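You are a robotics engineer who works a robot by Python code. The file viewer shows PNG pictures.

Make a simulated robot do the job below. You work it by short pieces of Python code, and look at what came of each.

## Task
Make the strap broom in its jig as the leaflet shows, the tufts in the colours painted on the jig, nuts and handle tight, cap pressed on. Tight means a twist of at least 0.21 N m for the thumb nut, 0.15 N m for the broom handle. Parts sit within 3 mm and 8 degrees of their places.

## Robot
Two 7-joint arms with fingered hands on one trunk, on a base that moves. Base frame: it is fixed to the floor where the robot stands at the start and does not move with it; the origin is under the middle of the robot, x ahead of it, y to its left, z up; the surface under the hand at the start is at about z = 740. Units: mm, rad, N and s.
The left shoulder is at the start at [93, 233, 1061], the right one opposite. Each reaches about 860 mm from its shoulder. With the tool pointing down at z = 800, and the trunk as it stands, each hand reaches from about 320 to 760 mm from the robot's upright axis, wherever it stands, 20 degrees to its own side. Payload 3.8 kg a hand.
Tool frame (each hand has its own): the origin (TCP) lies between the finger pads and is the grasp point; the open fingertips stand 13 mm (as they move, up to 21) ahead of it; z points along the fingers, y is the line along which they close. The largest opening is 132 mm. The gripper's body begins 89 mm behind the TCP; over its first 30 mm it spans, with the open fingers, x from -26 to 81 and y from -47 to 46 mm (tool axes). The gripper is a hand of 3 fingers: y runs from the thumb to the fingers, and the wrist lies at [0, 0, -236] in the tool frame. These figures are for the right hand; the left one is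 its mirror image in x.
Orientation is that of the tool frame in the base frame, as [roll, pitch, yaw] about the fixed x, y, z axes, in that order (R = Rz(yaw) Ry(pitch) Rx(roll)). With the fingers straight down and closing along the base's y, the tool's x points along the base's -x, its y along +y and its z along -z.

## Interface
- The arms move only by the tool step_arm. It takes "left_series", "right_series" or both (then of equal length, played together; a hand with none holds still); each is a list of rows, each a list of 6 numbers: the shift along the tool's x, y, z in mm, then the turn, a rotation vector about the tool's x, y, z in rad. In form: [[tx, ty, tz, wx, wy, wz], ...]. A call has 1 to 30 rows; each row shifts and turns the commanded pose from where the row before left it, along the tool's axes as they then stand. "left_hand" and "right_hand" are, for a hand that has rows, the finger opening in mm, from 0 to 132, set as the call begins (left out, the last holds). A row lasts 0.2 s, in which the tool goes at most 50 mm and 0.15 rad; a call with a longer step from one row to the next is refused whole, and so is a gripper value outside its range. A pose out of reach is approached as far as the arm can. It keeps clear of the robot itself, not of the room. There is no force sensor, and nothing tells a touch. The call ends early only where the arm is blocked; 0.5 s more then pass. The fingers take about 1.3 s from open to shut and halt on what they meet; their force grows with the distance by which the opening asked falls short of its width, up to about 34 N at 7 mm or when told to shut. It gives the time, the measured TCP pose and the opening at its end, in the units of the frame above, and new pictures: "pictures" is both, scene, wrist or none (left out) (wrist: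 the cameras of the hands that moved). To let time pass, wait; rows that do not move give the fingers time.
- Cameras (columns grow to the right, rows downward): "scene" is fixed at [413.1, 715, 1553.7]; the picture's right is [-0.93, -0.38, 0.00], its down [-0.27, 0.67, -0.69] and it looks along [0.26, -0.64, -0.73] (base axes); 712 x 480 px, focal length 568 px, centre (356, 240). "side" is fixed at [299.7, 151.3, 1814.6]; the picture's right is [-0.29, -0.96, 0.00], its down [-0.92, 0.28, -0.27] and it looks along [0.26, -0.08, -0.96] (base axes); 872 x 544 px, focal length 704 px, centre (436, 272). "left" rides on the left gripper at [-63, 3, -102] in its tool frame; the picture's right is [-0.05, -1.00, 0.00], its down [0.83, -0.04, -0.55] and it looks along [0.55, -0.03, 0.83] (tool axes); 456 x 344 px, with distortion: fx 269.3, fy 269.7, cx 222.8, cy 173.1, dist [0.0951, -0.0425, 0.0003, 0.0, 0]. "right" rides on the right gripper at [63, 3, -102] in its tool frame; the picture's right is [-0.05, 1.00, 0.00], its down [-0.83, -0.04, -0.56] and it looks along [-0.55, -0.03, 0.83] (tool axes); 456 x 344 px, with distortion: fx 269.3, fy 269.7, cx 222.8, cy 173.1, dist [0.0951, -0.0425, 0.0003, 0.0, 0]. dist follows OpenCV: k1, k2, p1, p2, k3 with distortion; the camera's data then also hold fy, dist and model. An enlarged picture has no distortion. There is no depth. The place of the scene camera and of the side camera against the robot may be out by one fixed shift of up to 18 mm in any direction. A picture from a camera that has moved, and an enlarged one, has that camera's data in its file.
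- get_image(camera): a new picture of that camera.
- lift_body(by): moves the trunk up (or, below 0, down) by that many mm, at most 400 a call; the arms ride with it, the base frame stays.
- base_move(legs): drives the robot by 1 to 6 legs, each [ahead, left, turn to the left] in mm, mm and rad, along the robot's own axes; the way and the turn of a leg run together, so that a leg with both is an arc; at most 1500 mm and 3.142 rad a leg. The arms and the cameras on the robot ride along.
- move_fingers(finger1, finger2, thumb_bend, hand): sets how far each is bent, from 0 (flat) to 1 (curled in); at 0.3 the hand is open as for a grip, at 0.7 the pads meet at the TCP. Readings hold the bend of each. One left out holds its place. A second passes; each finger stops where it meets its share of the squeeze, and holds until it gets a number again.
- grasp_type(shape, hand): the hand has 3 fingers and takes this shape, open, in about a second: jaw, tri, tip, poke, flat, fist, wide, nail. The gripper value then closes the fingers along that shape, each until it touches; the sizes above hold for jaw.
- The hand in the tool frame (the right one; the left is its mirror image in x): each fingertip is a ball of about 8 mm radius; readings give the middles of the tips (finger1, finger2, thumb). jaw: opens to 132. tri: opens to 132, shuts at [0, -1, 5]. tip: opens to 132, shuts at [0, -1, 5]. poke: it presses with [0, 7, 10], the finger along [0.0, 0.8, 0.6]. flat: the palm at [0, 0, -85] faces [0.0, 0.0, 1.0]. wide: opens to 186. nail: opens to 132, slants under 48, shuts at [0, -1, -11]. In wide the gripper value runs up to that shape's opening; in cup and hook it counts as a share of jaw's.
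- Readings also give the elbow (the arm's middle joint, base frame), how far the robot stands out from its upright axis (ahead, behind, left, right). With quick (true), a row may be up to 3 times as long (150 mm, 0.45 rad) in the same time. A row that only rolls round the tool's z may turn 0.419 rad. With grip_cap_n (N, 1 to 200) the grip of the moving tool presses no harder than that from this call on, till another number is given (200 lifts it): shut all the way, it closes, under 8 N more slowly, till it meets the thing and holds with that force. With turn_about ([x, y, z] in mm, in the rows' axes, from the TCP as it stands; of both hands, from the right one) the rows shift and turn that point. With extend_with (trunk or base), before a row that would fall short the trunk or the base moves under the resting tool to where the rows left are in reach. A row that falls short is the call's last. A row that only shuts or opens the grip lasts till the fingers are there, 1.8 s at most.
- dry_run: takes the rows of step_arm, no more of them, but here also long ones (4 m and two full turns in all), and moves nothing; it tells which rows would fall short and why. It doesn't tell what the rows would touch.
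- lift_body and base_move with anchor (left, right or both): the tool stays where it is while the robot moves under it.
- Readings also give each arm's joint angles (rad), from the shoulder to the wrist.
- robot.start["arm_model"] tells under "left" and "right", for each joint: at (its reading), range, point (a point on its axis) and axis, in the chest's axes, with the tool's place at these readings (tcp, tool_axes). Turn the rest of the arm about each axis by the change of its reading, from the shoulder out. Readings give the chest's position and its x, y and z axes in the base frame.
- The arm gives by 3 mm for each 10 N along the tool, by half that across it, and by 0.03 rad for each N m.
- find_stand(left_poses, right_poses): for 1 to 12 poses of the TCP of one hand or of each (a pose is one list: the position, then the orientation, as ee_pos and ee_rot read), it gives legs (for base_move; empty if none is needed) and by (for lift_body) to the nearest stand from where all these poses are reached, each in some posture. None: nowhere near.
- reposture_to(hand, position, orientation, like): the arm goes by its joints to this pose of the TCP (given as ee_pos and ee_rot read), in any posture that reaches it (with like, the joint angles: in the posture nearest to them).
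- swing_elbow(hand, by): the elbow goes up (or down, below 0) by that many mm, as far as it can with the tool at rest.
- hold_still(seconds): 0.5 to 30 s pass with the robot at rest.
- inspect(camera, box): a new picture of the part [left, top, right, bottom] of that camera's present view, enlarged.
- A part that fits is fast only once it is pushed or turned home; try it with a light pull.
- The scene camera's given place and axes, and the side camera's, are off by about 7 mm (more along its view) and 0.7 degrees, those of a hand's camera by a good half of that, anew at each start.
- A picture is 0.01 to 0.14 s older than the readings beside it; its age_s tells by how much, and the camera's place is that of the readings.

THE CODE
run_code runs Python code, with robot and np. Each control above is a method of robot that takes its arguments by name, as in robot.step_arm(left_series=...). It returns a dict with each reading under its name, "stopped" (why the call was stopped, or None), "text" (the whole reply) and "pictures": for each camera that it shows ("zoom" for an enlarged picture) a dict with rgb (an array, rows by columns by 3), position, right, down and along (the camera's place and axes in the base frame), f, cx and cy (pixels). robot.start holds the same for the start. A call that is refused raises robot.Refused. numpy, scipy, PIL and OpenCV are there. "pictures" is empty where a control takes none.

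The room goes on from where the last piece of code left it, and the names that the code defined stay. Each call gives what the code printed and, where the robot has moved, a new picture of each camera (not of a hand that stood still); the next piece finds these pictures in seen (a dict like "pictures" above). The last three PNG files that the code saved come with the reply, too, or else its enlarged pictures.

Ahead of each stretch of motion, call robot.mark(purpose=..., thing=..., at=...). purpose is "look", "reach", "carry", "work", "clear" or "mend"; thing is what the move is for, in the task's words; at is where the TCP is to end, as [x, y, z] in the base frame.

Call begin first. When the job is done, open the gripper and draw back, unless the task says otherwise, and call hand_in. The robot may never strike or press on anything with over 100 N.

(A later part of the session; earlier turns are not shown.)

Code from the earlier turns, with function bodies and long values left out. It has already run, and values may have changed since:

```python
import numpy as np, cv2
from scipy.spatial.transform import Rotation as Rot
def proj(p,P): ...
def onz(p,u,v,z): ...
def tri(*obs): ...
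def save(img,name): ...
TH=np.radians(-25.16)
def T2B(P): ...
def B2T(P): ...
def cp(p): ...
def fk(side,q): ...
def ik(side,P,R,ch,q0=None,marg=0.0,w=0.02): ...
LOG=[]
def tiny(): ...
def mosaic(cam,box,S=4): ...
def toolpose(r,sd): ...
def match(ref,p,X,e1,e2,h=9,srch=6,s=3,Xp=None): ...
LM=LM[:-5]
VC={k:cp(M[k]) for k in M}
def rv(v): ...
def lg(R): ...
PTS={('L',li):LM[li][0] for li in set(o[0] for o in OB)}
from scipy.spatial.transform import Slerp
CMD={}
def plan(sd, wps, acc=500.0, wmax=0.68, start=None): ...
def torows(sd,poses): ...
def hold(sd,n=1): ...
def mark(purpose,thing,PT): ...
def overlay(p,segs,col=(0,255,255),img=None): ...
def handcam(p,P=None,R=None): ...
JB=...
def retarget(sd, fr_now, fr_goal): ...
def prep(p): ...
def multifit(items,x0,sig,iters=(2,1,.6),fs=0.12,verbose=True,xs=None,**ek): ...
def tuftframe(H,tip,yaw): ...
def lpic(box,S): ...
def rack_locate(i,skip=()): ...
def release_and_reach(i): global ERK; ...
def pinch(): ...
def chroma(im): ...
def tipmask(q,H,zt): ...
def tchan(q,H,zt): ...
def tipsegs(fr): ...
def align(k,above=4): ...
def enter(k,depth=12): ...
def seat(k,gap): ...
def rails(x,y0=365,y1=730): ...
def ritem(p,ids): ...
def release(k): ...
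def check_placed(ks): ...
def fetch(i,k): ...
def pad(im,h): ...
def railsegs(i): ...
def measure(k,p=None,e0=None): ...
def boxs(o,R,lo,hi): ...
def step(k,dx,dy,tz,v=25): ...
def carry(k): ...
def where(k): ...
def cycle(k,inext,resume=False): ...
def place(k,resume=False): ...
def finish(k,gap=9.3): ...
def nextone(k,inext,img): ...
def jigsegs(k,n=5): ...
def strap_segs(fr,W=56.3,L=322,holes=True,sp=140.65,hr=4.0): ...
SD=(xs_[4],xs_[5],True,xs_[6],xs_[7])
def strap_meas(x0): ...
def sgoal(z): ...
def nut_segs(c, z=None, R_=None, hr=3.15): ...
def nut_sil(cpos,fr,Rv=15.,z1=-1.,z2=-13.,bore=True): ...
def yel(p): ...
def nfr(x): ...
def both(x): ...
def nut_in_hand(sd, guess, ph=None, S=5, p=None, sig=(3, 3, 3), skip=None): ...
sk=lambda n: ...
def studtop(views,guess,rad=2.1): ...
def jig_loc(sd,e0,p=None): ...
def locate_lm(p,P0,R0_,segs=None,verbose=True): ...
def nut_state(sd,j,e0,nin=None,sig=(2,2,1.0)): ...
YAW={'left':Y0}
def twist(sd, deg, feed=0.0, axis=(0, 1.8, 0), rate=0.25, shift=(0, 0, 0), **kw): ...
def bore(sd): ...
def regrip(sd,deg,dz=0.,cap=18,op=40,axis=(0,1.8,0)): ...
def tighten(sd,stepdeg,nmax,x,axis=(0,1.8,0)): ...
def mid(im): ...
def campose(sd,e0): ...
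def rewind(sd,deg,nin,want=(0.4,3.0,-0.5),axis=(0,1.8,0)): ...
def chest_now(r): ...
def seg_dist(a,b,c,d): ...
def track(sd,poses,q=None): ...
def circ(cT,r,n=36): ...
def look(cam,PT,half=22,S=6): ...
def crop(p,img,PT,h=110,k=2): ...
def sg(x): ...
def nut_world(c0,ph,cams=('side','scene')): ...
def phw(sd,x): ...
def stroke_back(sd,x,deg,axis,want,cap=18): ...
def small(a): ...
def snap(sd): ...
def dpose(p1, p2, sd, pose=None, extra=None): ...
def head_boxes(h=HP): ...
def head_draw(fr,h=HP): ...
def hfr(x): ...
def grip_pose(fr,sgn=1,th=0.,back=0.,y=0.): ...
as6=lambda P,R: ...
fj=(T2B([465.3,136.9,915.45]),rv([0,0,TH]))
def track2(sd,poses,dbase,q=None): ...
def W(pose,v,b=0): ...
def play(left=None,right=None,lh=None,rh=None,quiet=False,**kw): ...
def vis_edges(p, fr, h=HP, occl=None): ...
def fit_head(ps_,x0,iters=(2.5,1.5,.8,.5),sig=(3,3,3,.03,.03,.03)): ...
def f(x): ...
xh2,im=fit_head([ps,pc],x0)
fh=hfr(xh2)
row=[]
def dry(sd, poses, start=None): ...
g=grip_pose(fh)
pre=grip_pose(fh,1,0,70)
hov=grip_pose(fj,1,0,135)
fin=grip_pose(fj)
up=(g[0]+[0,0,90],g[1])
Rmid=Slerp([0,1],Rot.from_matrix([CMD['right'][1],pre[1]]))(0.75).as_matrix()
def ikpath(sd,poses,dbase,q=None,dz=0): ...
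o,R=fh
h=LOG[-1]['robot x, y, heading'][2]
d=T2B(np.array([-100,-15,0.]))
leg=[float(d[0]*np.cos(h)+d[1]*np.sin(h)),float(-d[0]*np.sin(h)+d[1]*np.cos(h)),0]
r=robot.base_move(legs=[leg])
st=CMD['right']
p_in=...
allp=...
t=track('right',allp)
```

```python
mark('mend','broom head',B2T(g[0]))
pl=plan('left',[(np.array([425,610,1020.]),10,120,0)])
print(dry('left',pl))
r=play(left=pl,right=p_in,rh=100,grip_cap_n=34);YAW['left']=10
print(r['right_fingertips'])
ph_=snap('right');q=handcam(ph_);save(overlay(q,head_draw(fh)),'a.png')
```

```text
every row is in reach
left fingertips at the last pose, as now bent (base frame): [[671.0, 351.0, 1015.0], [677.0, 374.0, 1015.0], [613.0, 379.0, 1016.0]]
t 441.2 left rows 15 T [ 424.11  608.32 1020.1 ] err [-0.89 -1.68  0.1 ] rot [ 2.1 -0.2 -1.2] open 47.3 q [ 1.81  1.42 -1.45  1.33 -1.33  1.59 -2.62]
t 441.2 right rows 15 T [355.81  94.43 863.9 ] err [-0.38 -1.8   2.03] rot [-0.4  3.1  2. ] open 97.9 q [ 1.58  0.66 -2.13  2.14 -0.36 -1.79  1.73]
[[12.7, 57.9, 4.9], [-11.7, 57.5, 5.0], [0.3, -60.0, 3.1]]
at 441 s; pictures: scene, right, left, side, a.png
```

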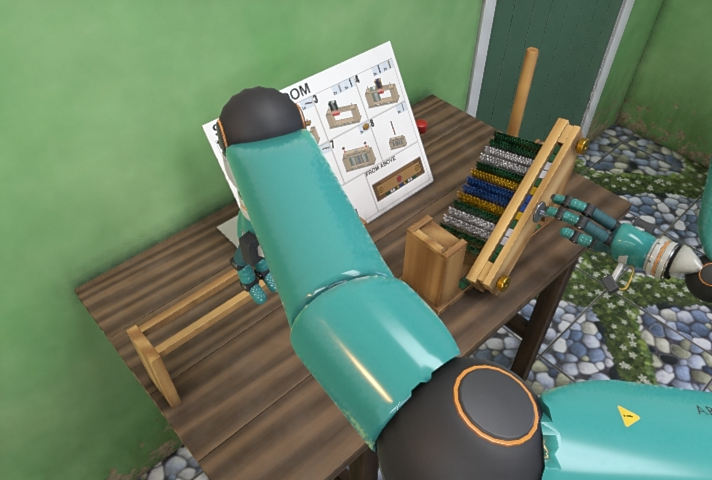

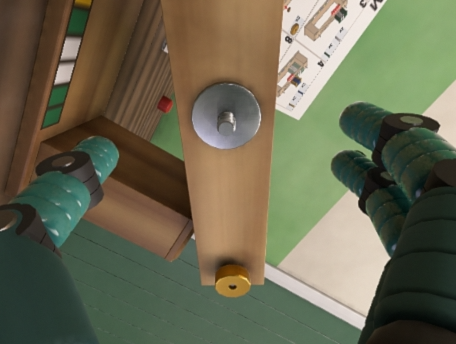

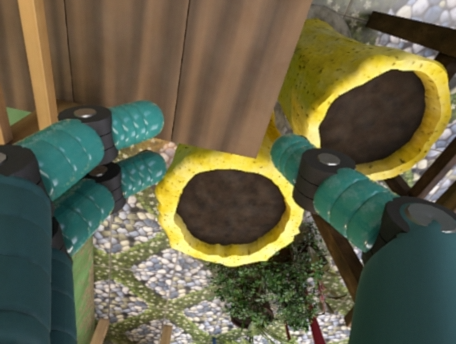

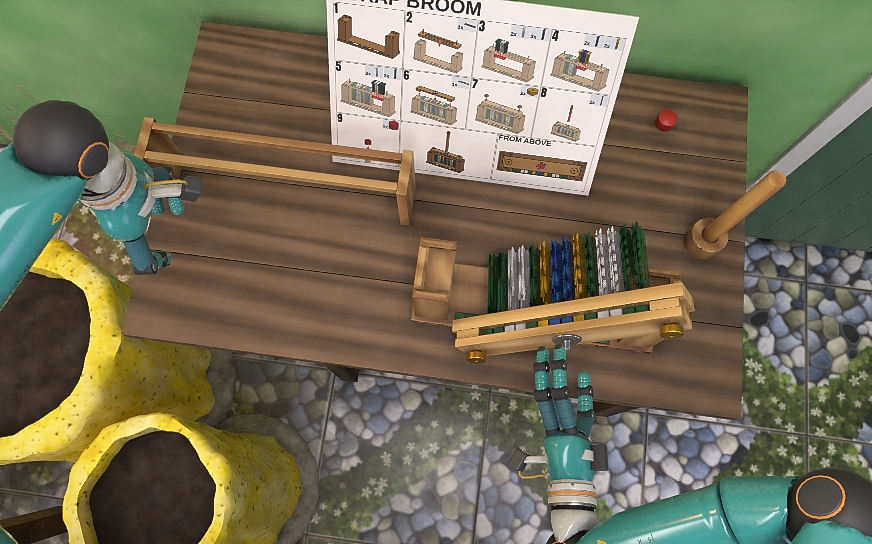

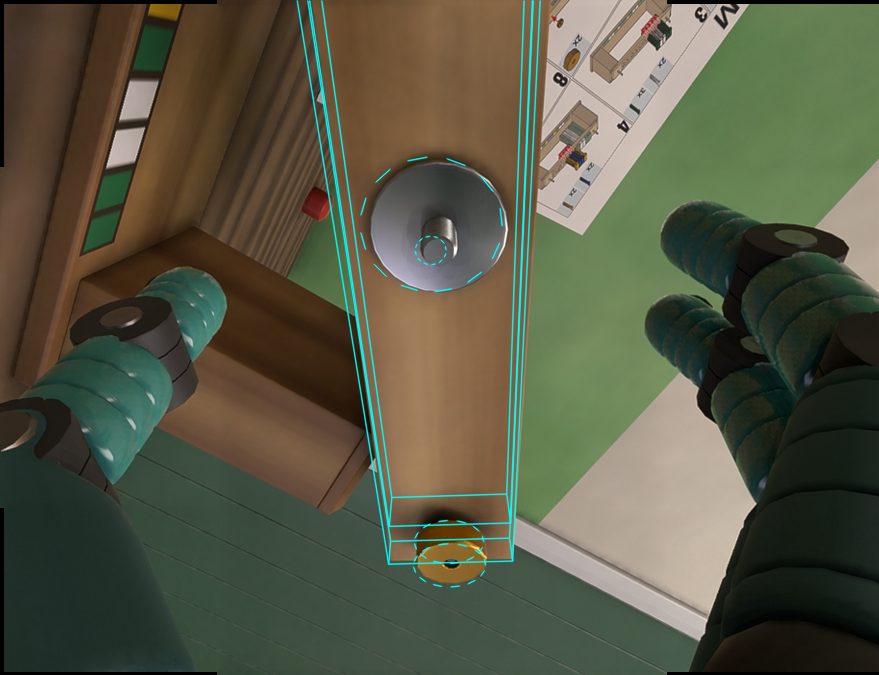

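```python
RH0=np.array([[0,1,0],[1,0,0],[0,0,-1.]])   # head axes in the tool frame for a square grip
def hin(x): return np.array(x[:3]),rv(x[3:6])@RH0
def top_segs(fr,q):
    o,R=fr;ex,ey,ez=R.T;Pp=lambda a,b,c=0:o+a*ex+b*ey+c*ez;W_,L=SD[:2];S=[]
    for y in np.arange(-155,100,30):
        S+=[(Pp(W_/2,y),Pp(W_/2,y+27),ex,0),(Pp(-W_/2,y),Pp(-W_/2,y+27),ex,0)]
    S+=[(Pp(-W_/2+2,-L/2),Pp(-17,-L/2),ey,0),(Pp(17,-L/2),Pp(W_/2-2,-L/2),ey,0)]
    c=R.T@(q['position']-o)
    for a in np.arange(24)*np.pi/12:
        n=np.cos(a)*ex+np.sin(a)*ey;t=np.cross(ez,n);z=0.5 if (np.cos(a)*c[0]+np.sin(a)*c[1])>20 else 2.7
        cc=Pp(0,0,z)+19.85*n;S.append((cc-2*t,cc+2*t,n,0))
    return S
def head_in_hand(x0,p=None,sig=(4,4,4,.03,.03,.03),iters=(4,2,1,.6)):
    p=p or snap('right');q=prep(handcam(p,np.zeros(3),np.eye(3)))
    it=lambda x:(q,top_segs(hin(x),q))
    x=multifit([it],x0,sig,iters=iters,thr=4,step=3)
    return x,overlay(q,it(x)[1])
Pm,Rm=toolpose(r,'right');o,R=fh
x0=np.r_[Rm.T@(o-Pm),lg(Rm.T@R@RH0.T)];print(x0)
xi,im=head_in_hand(x0+[0,2,0,0,0,0],ph_);print(xi,xi[3:]*1000);save(im,'a.png')
```

```text
[ 2.37 -0.64 42.36 -0.   -0.    0.  ]
fit [(171, 0.147)]
[-0.32  1.48 46.5   0.03 -0.    0.01] [27.65 -4.01 11.26]
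at 441 s; pictures: a.png
```

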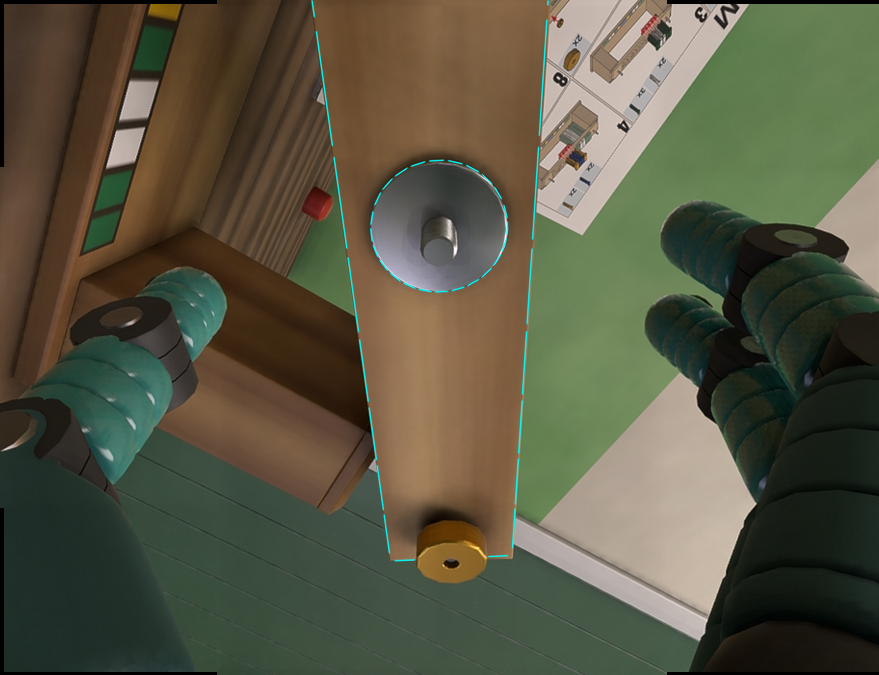

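```python
xi,im=head_in_hand(x0+[0,2,2,0,0,0],ph_,sig=(4,4,4,.002,.002,.002));print(xi,xi[3:]*1000)
want=np.array([0,0,-28.5]);d=xi[:3]-want;d[2]-=1.0;print(d)
P,R=CMD['right'];G=(P+R@d,R)
r=play(right=plan('right',[W(G,60)]))
print(r['right_fingertips'])
xi,im=head_in_hand(np.r_[want,xi[3:]],sig=(4,4,4,.01,.01,.01));print(xi,xi[3:]*1000);save(im,'a.png')
c=B2T(g[0]);pp=[look(cam,c,45) for cam in('side','scene')]
save(np.hstack([crop(p,overlay(p,head_draw(fh)),c,260,1.4) for p in pp]),'b.png')
```

```text
fit [(177, 0.22)]
[-0.38  1.36 46.32 -0.   -0.01  0.01] [-0.99 -6.2  10.57]
[-0.38  1.36 73.82]
t 443.0 right rows 7 T [428.34 100.66 852.4 ] err [-0.66 -2.35  0.71] rot [-2.1  1.1  0. ] open 97.9 q [ 1.55  0.68 -2.01  1.91 -0.35 -1.54  1.71]
[[12.7, 57.9, 4.9], [-11.7, 57.5, 5.0], [0.3, -60.0, 3.1]]
fit [(122, 0.069)]
[  0.4    0.52 -29.65   0.     0.     0.01] [ 3.42  4.34 12.02]
at 443 s; pictures: scene, right, side, a.png, b.png
```

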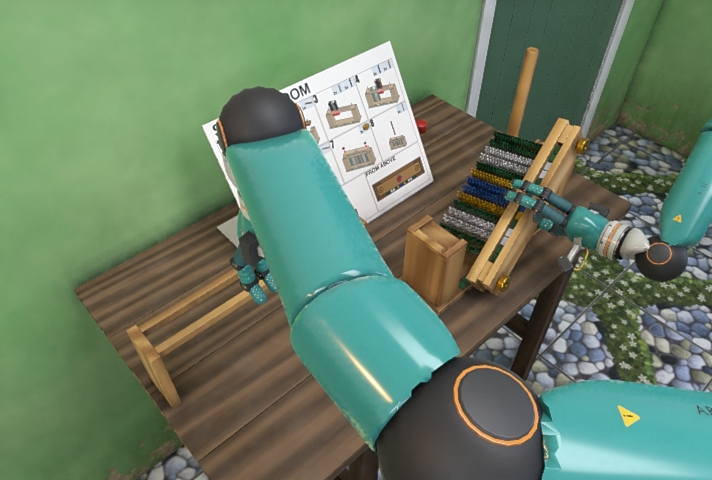

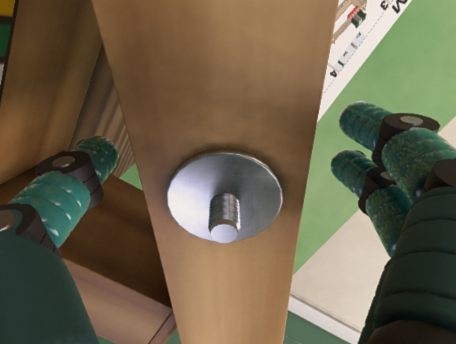

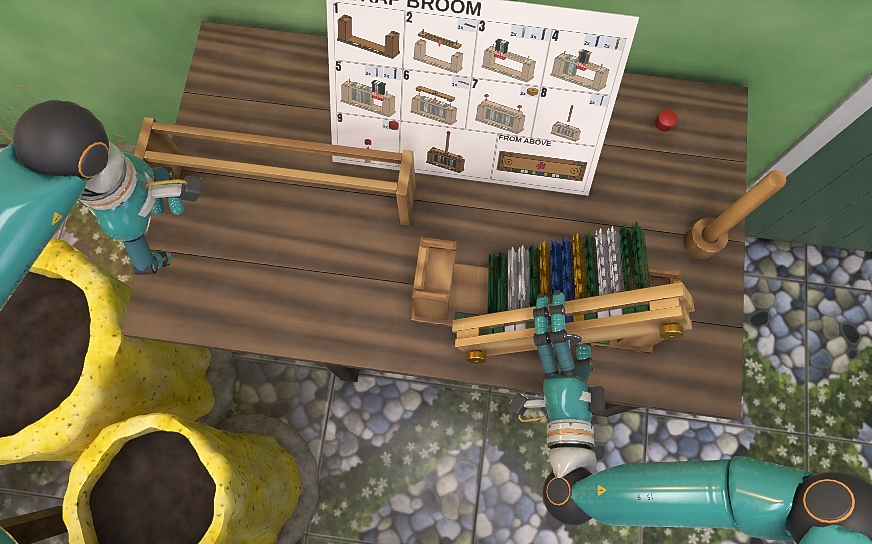

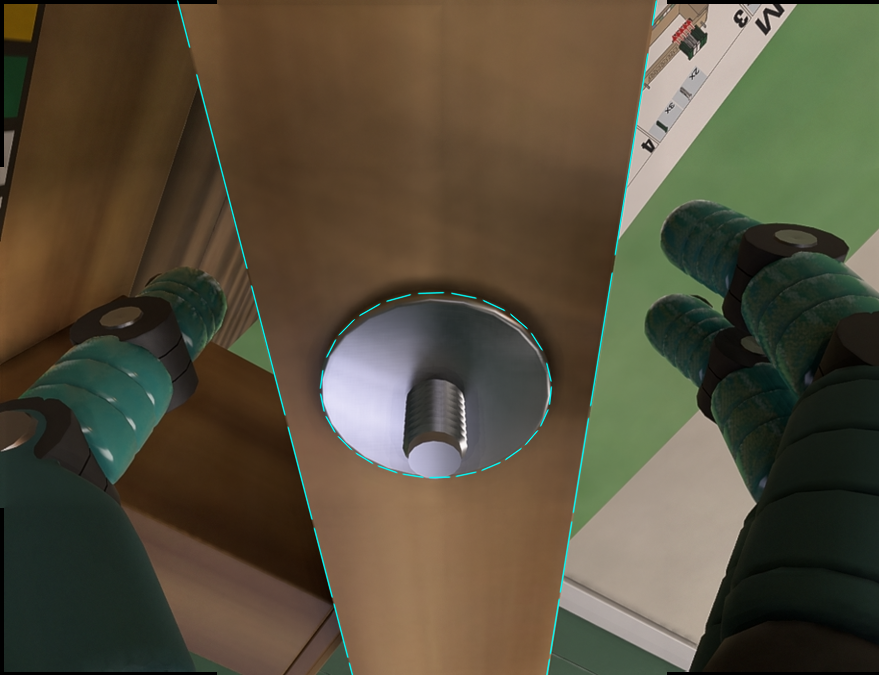

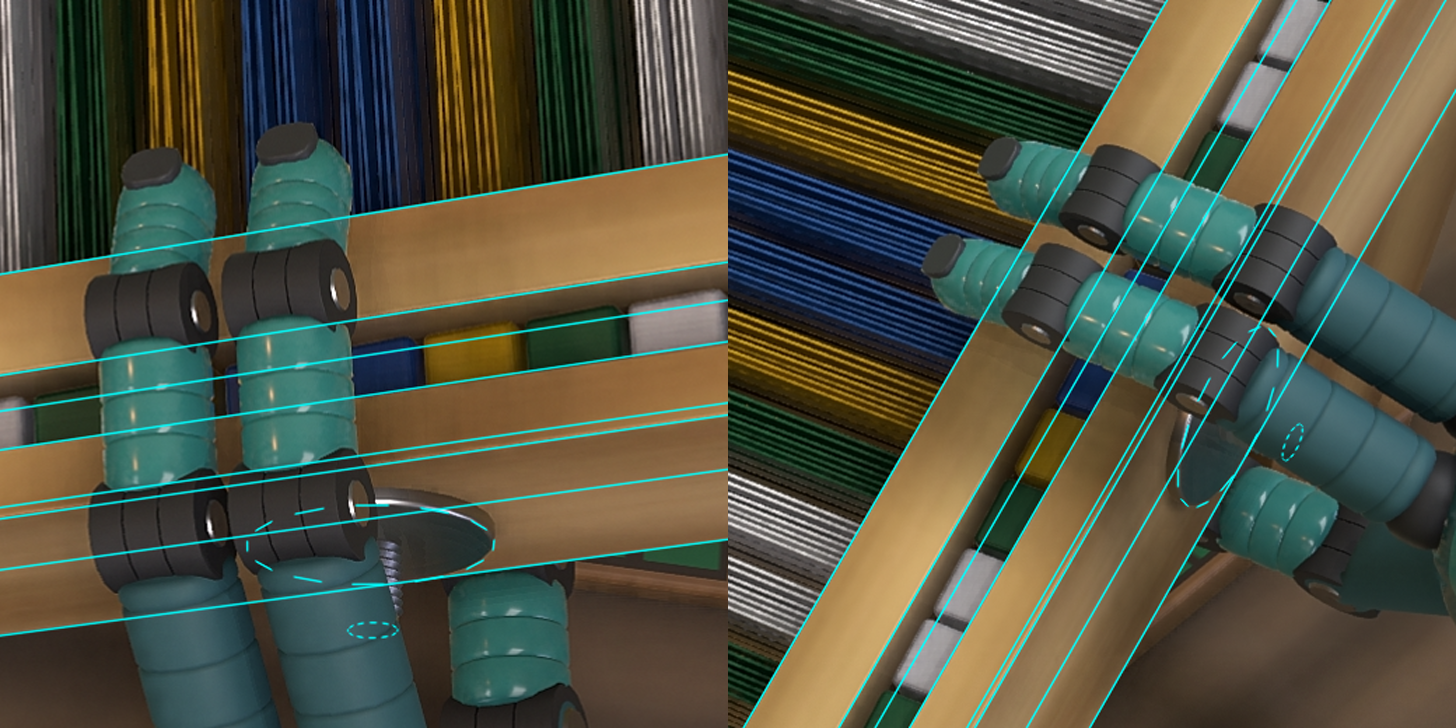

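```python
r=play(right=hold('right'),rh=0,grip_cap_n=200)
print(r['right_fingertips'])
xi,im=head_in_hand(xi,sig=(4,4,4,.03,.03,.03));print(xi,xi[3:]*1000);save(im,'a.png')
c=B2T(g[0]);pp=[look(cam,c,45) for cam in('side','scene')]
save(np.hstack([crop(p,overlay(p,head_draw(fh)),c,260,1.4) for p in pp]),'b.png')
```

```text
t 446.1 right rows 1 T [428.65 100.47 852.2 ] err [-0.35 -2.54  0.51] rot [-2.1  1.1  0. ] open 53.6 q [ 1.55  0.68 -2.02  1.91 -0.35 -1.54  1.71]
[[12.1, 35.4, 5.2], [-11.6, 34.9, 4.3], [-0.5, -34.8, 4.2]]
fit [(131, 0.071)]
[  0.95   0.92 -29.92   0.01   0.01   0.01] [ 8.3   5.96 12.96]
at 446 s; pictures: scene, right, side, a.png, b.png
```

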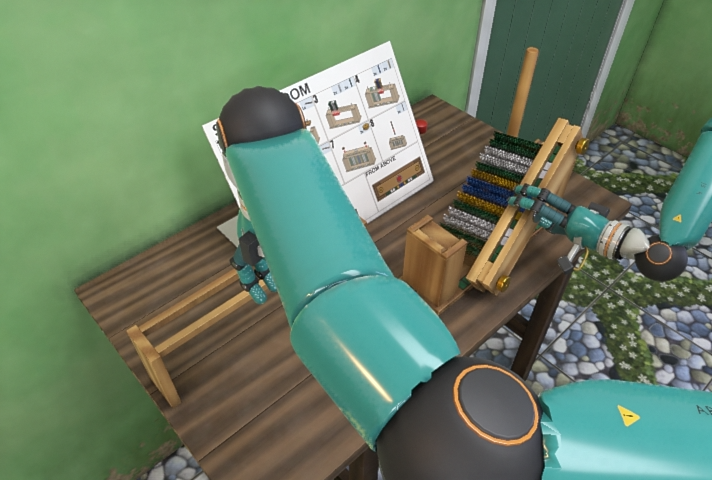

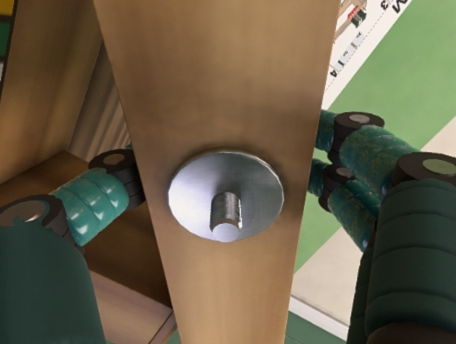

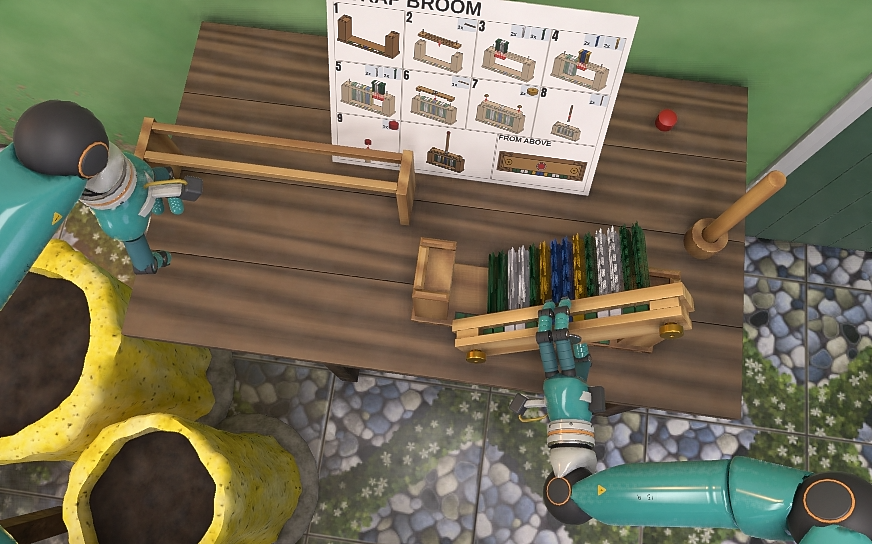

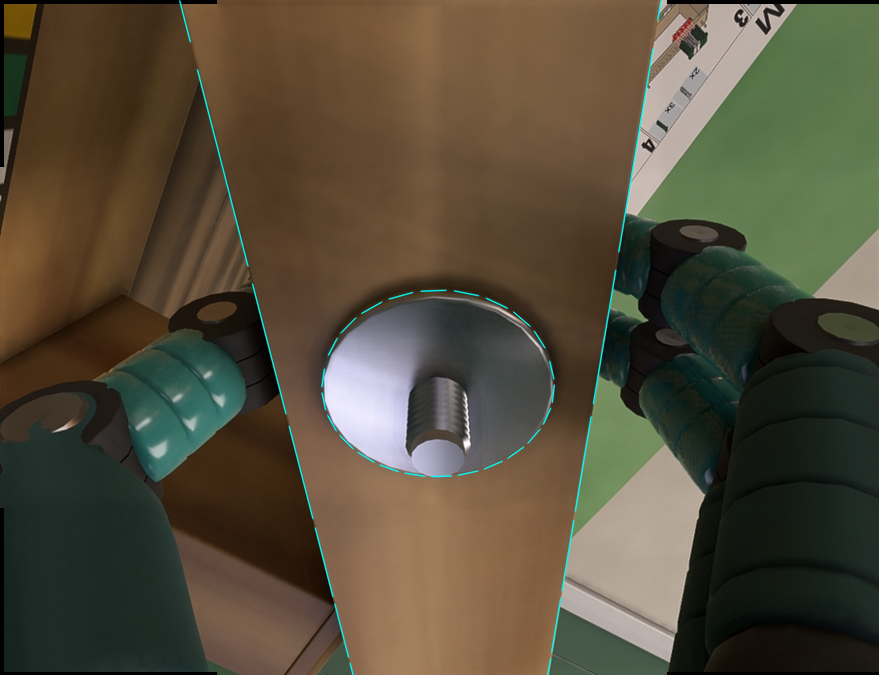

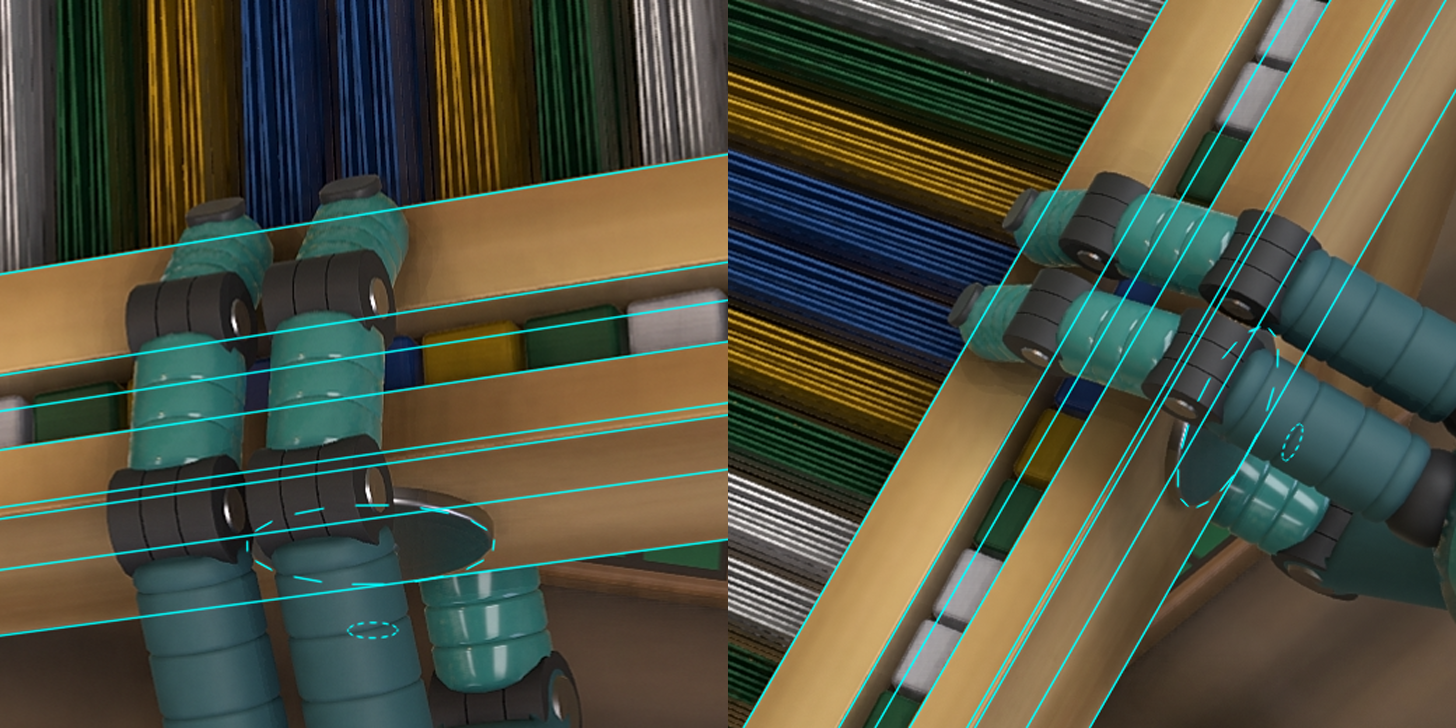

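```python
import itertools
def surf(lo,hi,st=8):
    G_=np.array(list(itertools.product(*[np.linspace(a,b,max(2,int((b-a)/st)+1)) for a,b in zip(lo,hi)])))
    return G_[((G_==np.array(lo))|(G_==np.array(hi))).any(1)]
HPTS=np.vstack([surf((-30,-166,-42.3),(30,166,0)),surf((-19,-120,-143),(19,120,-42.3))])
def boxdist(P,lo,hi):
    d=np.maximum(np.array(lo)-P,P-np.array(hi));return (np.linalg.norm(np.maximum(d,0),axis=1)+np.minimum(d.max(1),0)).min()
def head_clear(pose,xi):
    o,R=hin(xi);P=B2T(pose[0]+(o+HPTS@R.T)@pose[1].T)
    return dict(Lpost=min(boxdist(P,*JB[i]) for i in(0,2,3)),Rpost=min(boxdist(P,*JB[i]) for i in(1,4,5)),table=P[:,2].min()-737.5,handle=boxdist(P,(592,-131,737),(617,-106,999)),rack=boxdist(P,(572,349,737),(640,746,869)))
def hand_for_head(fr,xi):
    o,R=hin(xi);Rt=fr[1]@R.T;return fr[0]-Rt@o,Rt
P,R=CMD['right'];HOV=hand_for_head((fj[0]+[0,0,122],fj[1]),xi)
sl=Slerp([0,1],Rot.from_matrix([R,HOV[1]]))
p_a=plan('right',[W((P+[0,0,25],R),30)])
p_b=plan('right',[W((P+T2B([-5,-8,105]),sl(0.12).as_matrix()),90,35),W((P+T2B([5,5,160]),sl(0.5).as_matrix()),110,25),W(HOV,80)],start=p_a[-1],wmax=0.45,acc=250)
for ps_ in (p_a+p_b)[::2]+[p_b[-1]]: print(B2T(ps_[0]).round(),{k:round(float(v)) for k,v in head_clear(ps_,xi).items()})
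print(dry('right',p_a+p_b))
mark('mend','broom head',B2T(hand_for_head(fj,xi)[0]))
r=play(right=p_a)
print(r['right_fingertips'])
xi,im=head_in_hand(xi,sig=(4,4,4,.05,.05,.05));print(xi,xi[3:]*1000);save(im,'a.png')
```

```text
[429. 103. 856.] {'Lpost': 8, 'Rpost': 1, 'table': 7, 'handle': 114, 'rack': 133}
[429. 103. 867.] {'Lpost': 8, 'Rpost': 8, 'table': 18, 'handle': 114, 'rack': 133}
[429. 103. 877.] {'Lpost': 8, 'Rpost': 16, 'table': 28, 'handle': 114, 'rack': 133}
[428. 101. 896.] {'Lpost': 9, 'Rpost': 30, 'table': 49, 'handle': 111, 'rack': 136}
[426.  98. 931.] {'Lpost': 12, 'Rpost': 50, 'table': 88, 'handle': 105, 'rack': 142}
[426.  98. 961.] {'Lpost': 24, 'Rpost': 62, 'table': 115, 'handle': 102, 'rack': 145}
[428. 100. 979.] {'Lpost': 37, 'Rpost': 57, 'table': 126, 'handle': 103, 'rack': 148}
[431. 105. 996.] {'Lpost': 51, 'Rpost': 52, 'table': 137, 'handle': 108, 'rack': 149}
[ 437.  110. 1006.] {'Lpost': 47, 'Rpost': 45, 'table': 143, 'handle': 112, 'rack': 147}
[ 442.  116. 1009.] {'Lpost': 41, 'Rpost': 35, 'table': 146, 'handle': 118, 'rack': 144}
[ 449.  122. 1010.] {'Lpost': 34, 'Rpost': 29, 'table': 148, 'handle': 117, 'rack': 139}
[ 456.  128. 1009.] {'Lpost': 26, 'Rpost': 22, 'table': 151, 'handle': 118, 'rack': 135}
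[ 463.  135. 1008.] {'Lpost': 20, 'Rpost': 18, 'table': 156, 'handle': 122, 'rack': 130}
[ 465.  136. 1008.] {'Lpost': 20, 'Rpost': 20, 'table': 157, 'handle': 124, 'rack': 130}
every row is in reach
right fingertips at the last pose, as now bent (base frame): [[514.0, -80.0, 1004.0], [504.0, -101.0, 1004.0], [445.0, -62.0, 1004.0]]
t 447.5 right rows 5 T [429.27 101.76 877.8 ] err [ 0.26 -1.26  1.11] rot [-2.7  4.5 -0. ] open 53.6 q [ 1.6   0.71 -2.    1.98 -0.3  -1.55  1.68]
[[12.1, 34.1, 4.9], [-11.9, 33.9, 4.4], [0.1, -36.1, 3.5]]
fit [(126, 0.076)]
[  1.03  -0.2  -29.76   0.01   0.01   0.01] [13.13  9.54 12.26]
at 447 s; pictures: scene, right, side, a.png
```

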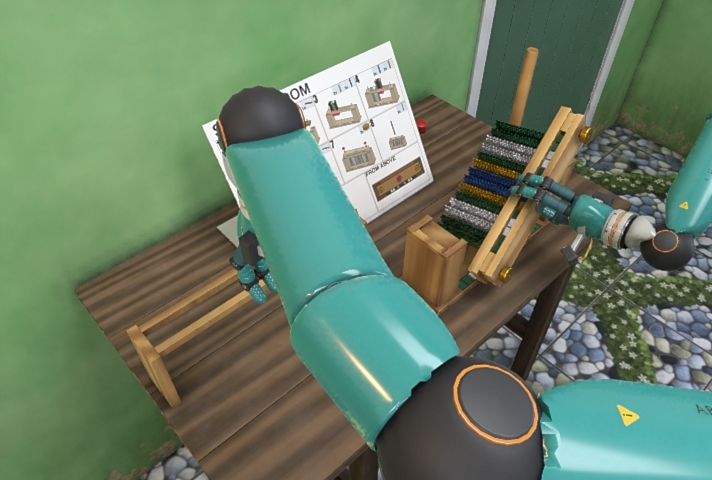

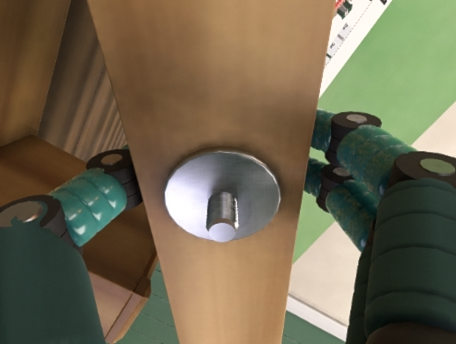

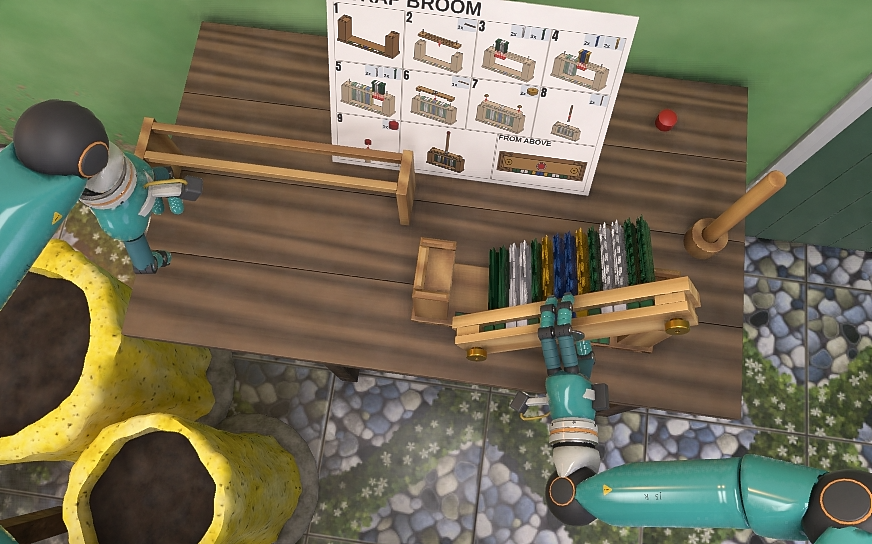

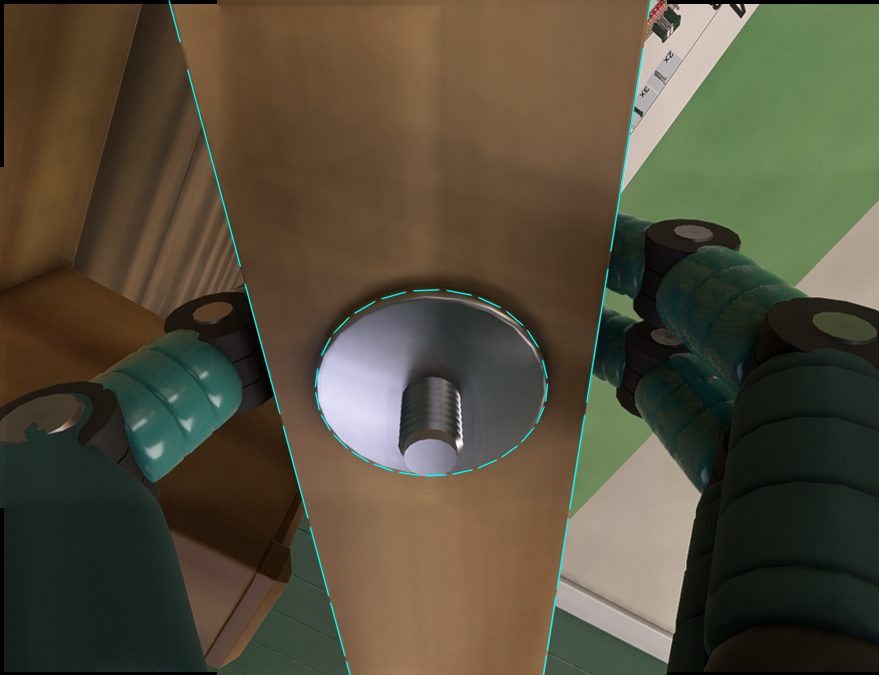

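```python
P,R=CMD['right'];HOV=hand_for_head((fj[0]+[0,0,122],fj[1]),xi)
sl=Slerp([0,1],Rot.from_matrix([R,HOV[1]]))
p_b=plan('right',[W((P+T2B([-6,-10,30]),sl(0.02).as_matrix()),70,15),W((P+T2B([-8,-14,85]),sl(0.12).as_matrix()),90,30),W((P+T2B([5,5,138]),sl(0.5).as_matrix()),110,25),W(HOV,80)],wmax=0.45,acc=250)
cl=[head_clear(ps_,xi) for ps_ in p_b];print({k:round(float(min(c[k] for c in cl))) for k in cl[0]},len(p_b))
r=play(right=p_b)
xi,im=head_in_hand(xi,sig=(4,4,4,.05,.05,.05));print(xi,xi[3:]*1000,r['right_fingertips'])
ps=prep(cp(mosaic('side',[400,200,760,380],4)));pc=prep(cp(mosaic('scene',[390,50,640,290],5)))
xh3,im=fit_head([ps,pc],[465.3,136.9,915.45+122,0,0,0],iters=(6,3,1.5,.8,.5),sig=(5,5,5,.02,.02,.02));print(xh3,xh3[3:]*1000);save(im[0],'a.png');save(im[1],'b.png')
```

```text
{'Lpost': 10, 'Rpost': 17, 'table': 31, 'handle': 99, 'rack': 130} 22
t 452.4 right rows 22 T [ 464.29  134.45 1008.3 ] err [-1.62 -1.14  0.59] rot [-1.3 -5.5  2.2] open 53.6 q [ 1.98  0.56 -1.42  0.98  1.77 -1.59  0.79]
fit [(127, 0.05)]
[  1.91   0.2  -28.94   0.02  -0.02   0.01] [ 20.91 -18.37  12.59] [[12.1, 34.1, 4.9], [-11.9, 33.9, 4.4], [0.1, -36.1, 3.5]]
fit [(311, 0.113), (427, 0.198)]
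[ 464.14  137.62 1037.16   -0.03   -0.01    0.  ] [-27.72  -8.27   1.59]
at 453 s; pictures: scene, right, side, a.png, b.png
```

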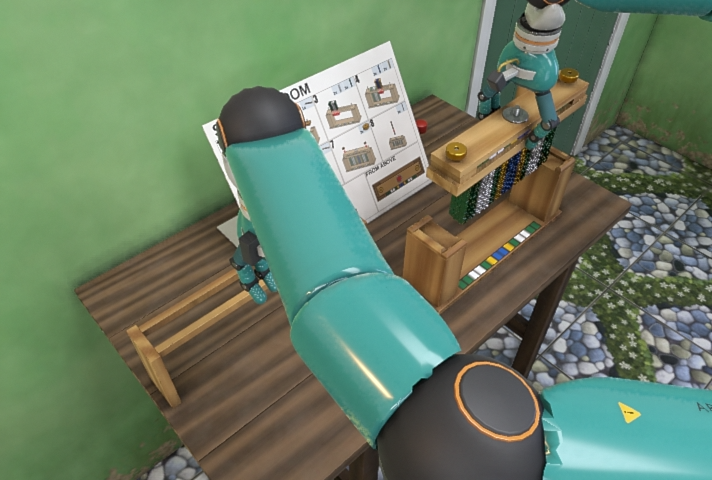

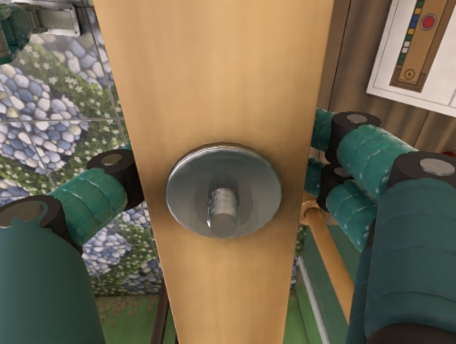

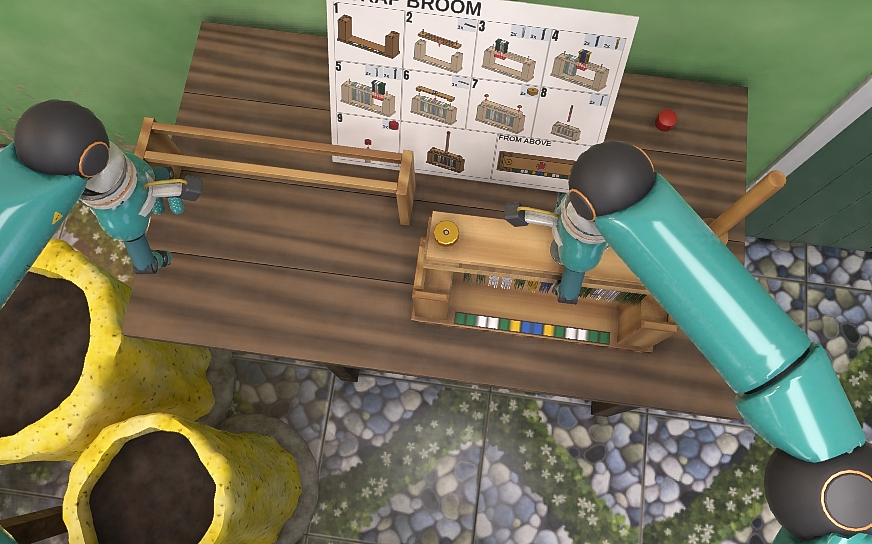

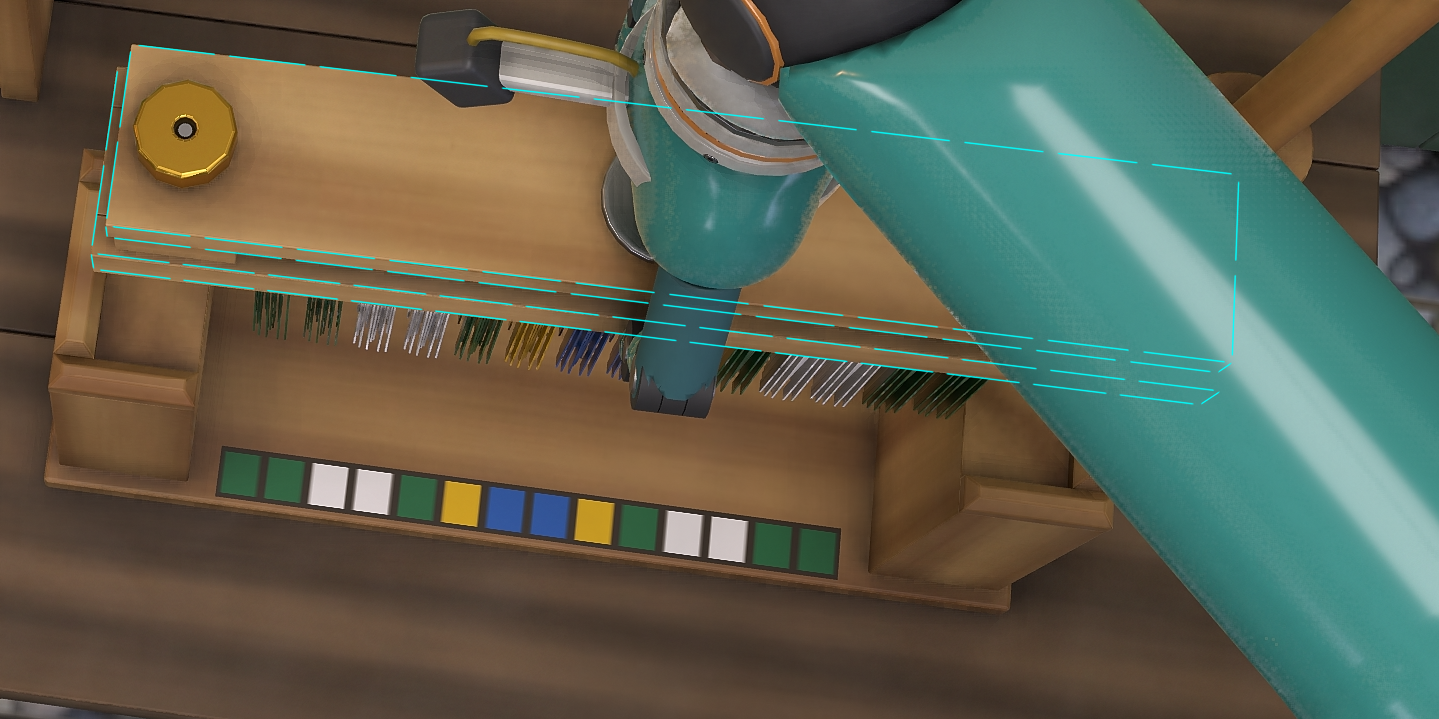

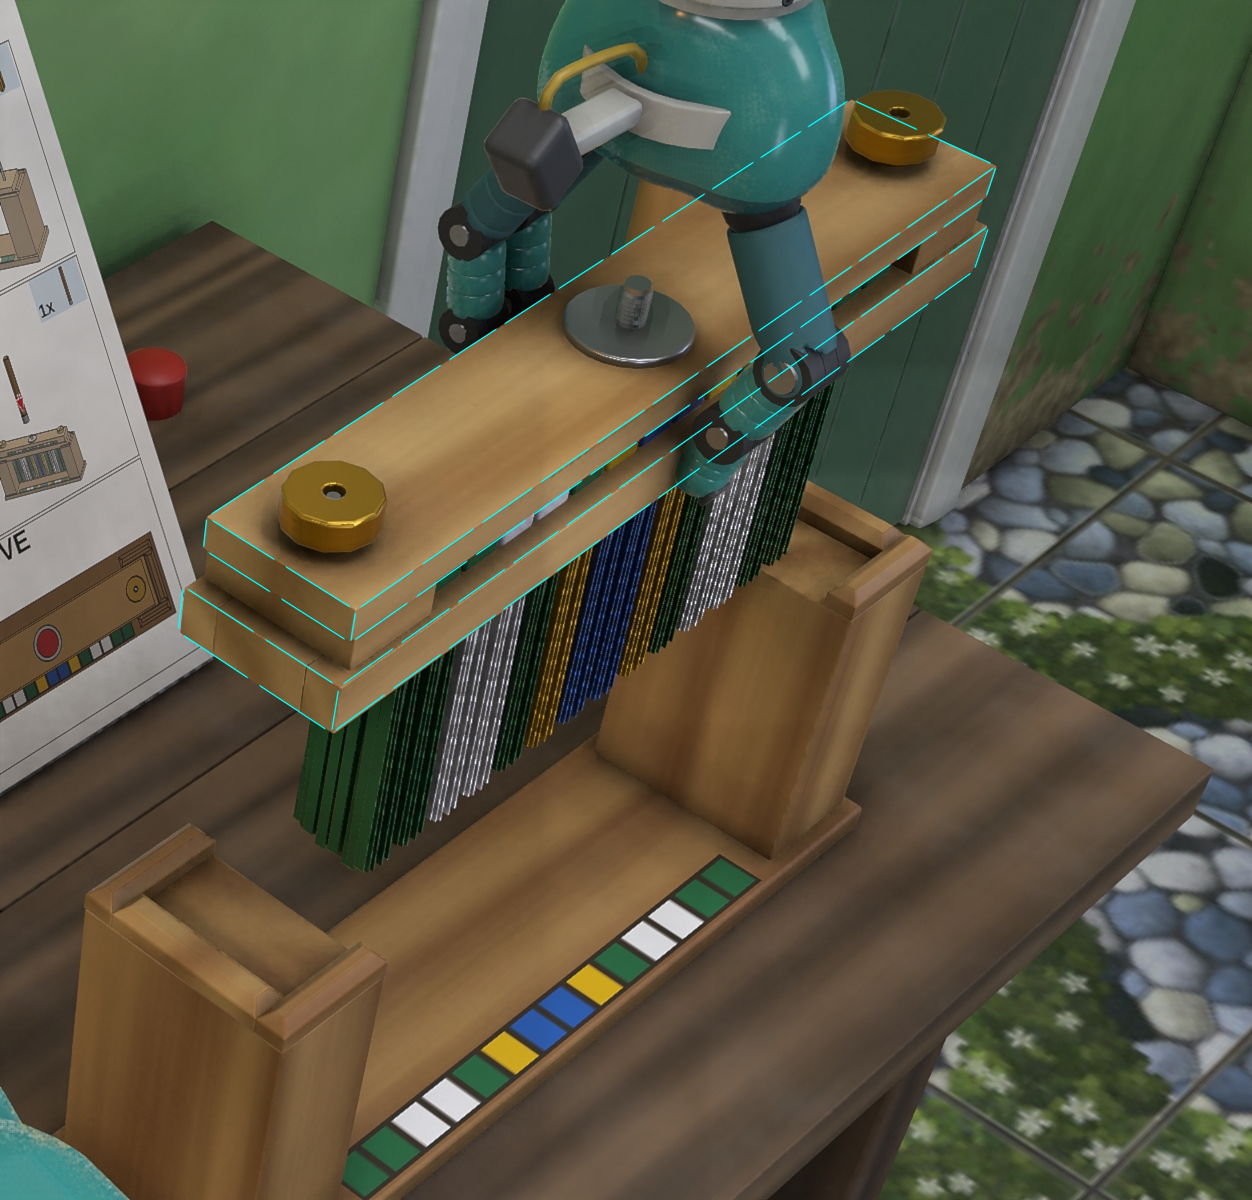

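```python
def jig_check():
    p=prep(cp(mosaic('side',[400,200,760,380],4)));D=[]
    for li,(X0,e1,e2,gp,h) in enumerate(LM):
        if gp!='sq' or ('L',li) not in PTS: continue
        uv,m=match(VC['side1'],p,PTS[('L',li)],e1,e2,h=h,srch=8,s=2)
        if m>0.9: X=PTS[('L',li)];D.append(np.r_[B2T(X)[1],B2T(onz(p,uv[0],uv[1],X[2])-X)[:2]])
    return np.array(D)
print(jig_check().round(2))
def head_goal(dz): return (T2B([465.4,136.9,915.45+dz]),rv([0,0,TH]))
G=retarget('right',hfr(xh3),head_goal(17));G0=retarget('right',hfr(xh3),head_goal(95))
r=play(right=plan('right',[(*G0,70,10),(*G,80,0)],acc=300))
ps=prep(cp(mosaic('side',[400,200,760,380],4)));pc=prep(cp(mosaic('scene',[390,100,620,290],5)))
xh3,im=fit_head([ps,pc],[465.3,136.9,915.45+17,0,0,0],iters=(3,1.5,.8,.5),sig=(3,3,3,.01,.01,.01));print(xh3,xh3[3:]*1000);save(im[0],'a.png');save(im[1],'b.png')
```

```text
[[248.12   0.02  -0.02]
 [231.    -0.     0.14]
 [213.86   0.     0.03]
 [196.74  -0.01   0.01]
 [179.62   0.    -0.03]
 [162.49  -0.     0.01]
 [145.36  -0.02   0.02]
 [128.25  -0.02   0.05]
 [111.14   0.01   0.01]
 [ 94.04   0.02   0.18]
 [ 76.87  -0.     0.06]
 [ 59.75  -0.02   0.01]
 [ 42.61   0.     0.04]
 [ 25.5    0.01  -0.03]]
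t 454.5 right rows 8 T [465.63 134.19 903.8 ] err [-1.29 -1.49  0.86] rot [-4.2 -0.5  3.8] open 53.6 q [ 1.83  0.52 -1.47  0.99  1.71 -1.42  0.78]
fit [(317, 0.108), (439, 0.191)]
[466.09 136.76 932.93  -0.01   0.     0.  ] [-5.52  1.32  1.69]
at 455 s; pictures: scene, right, side, a.png, b.png
```

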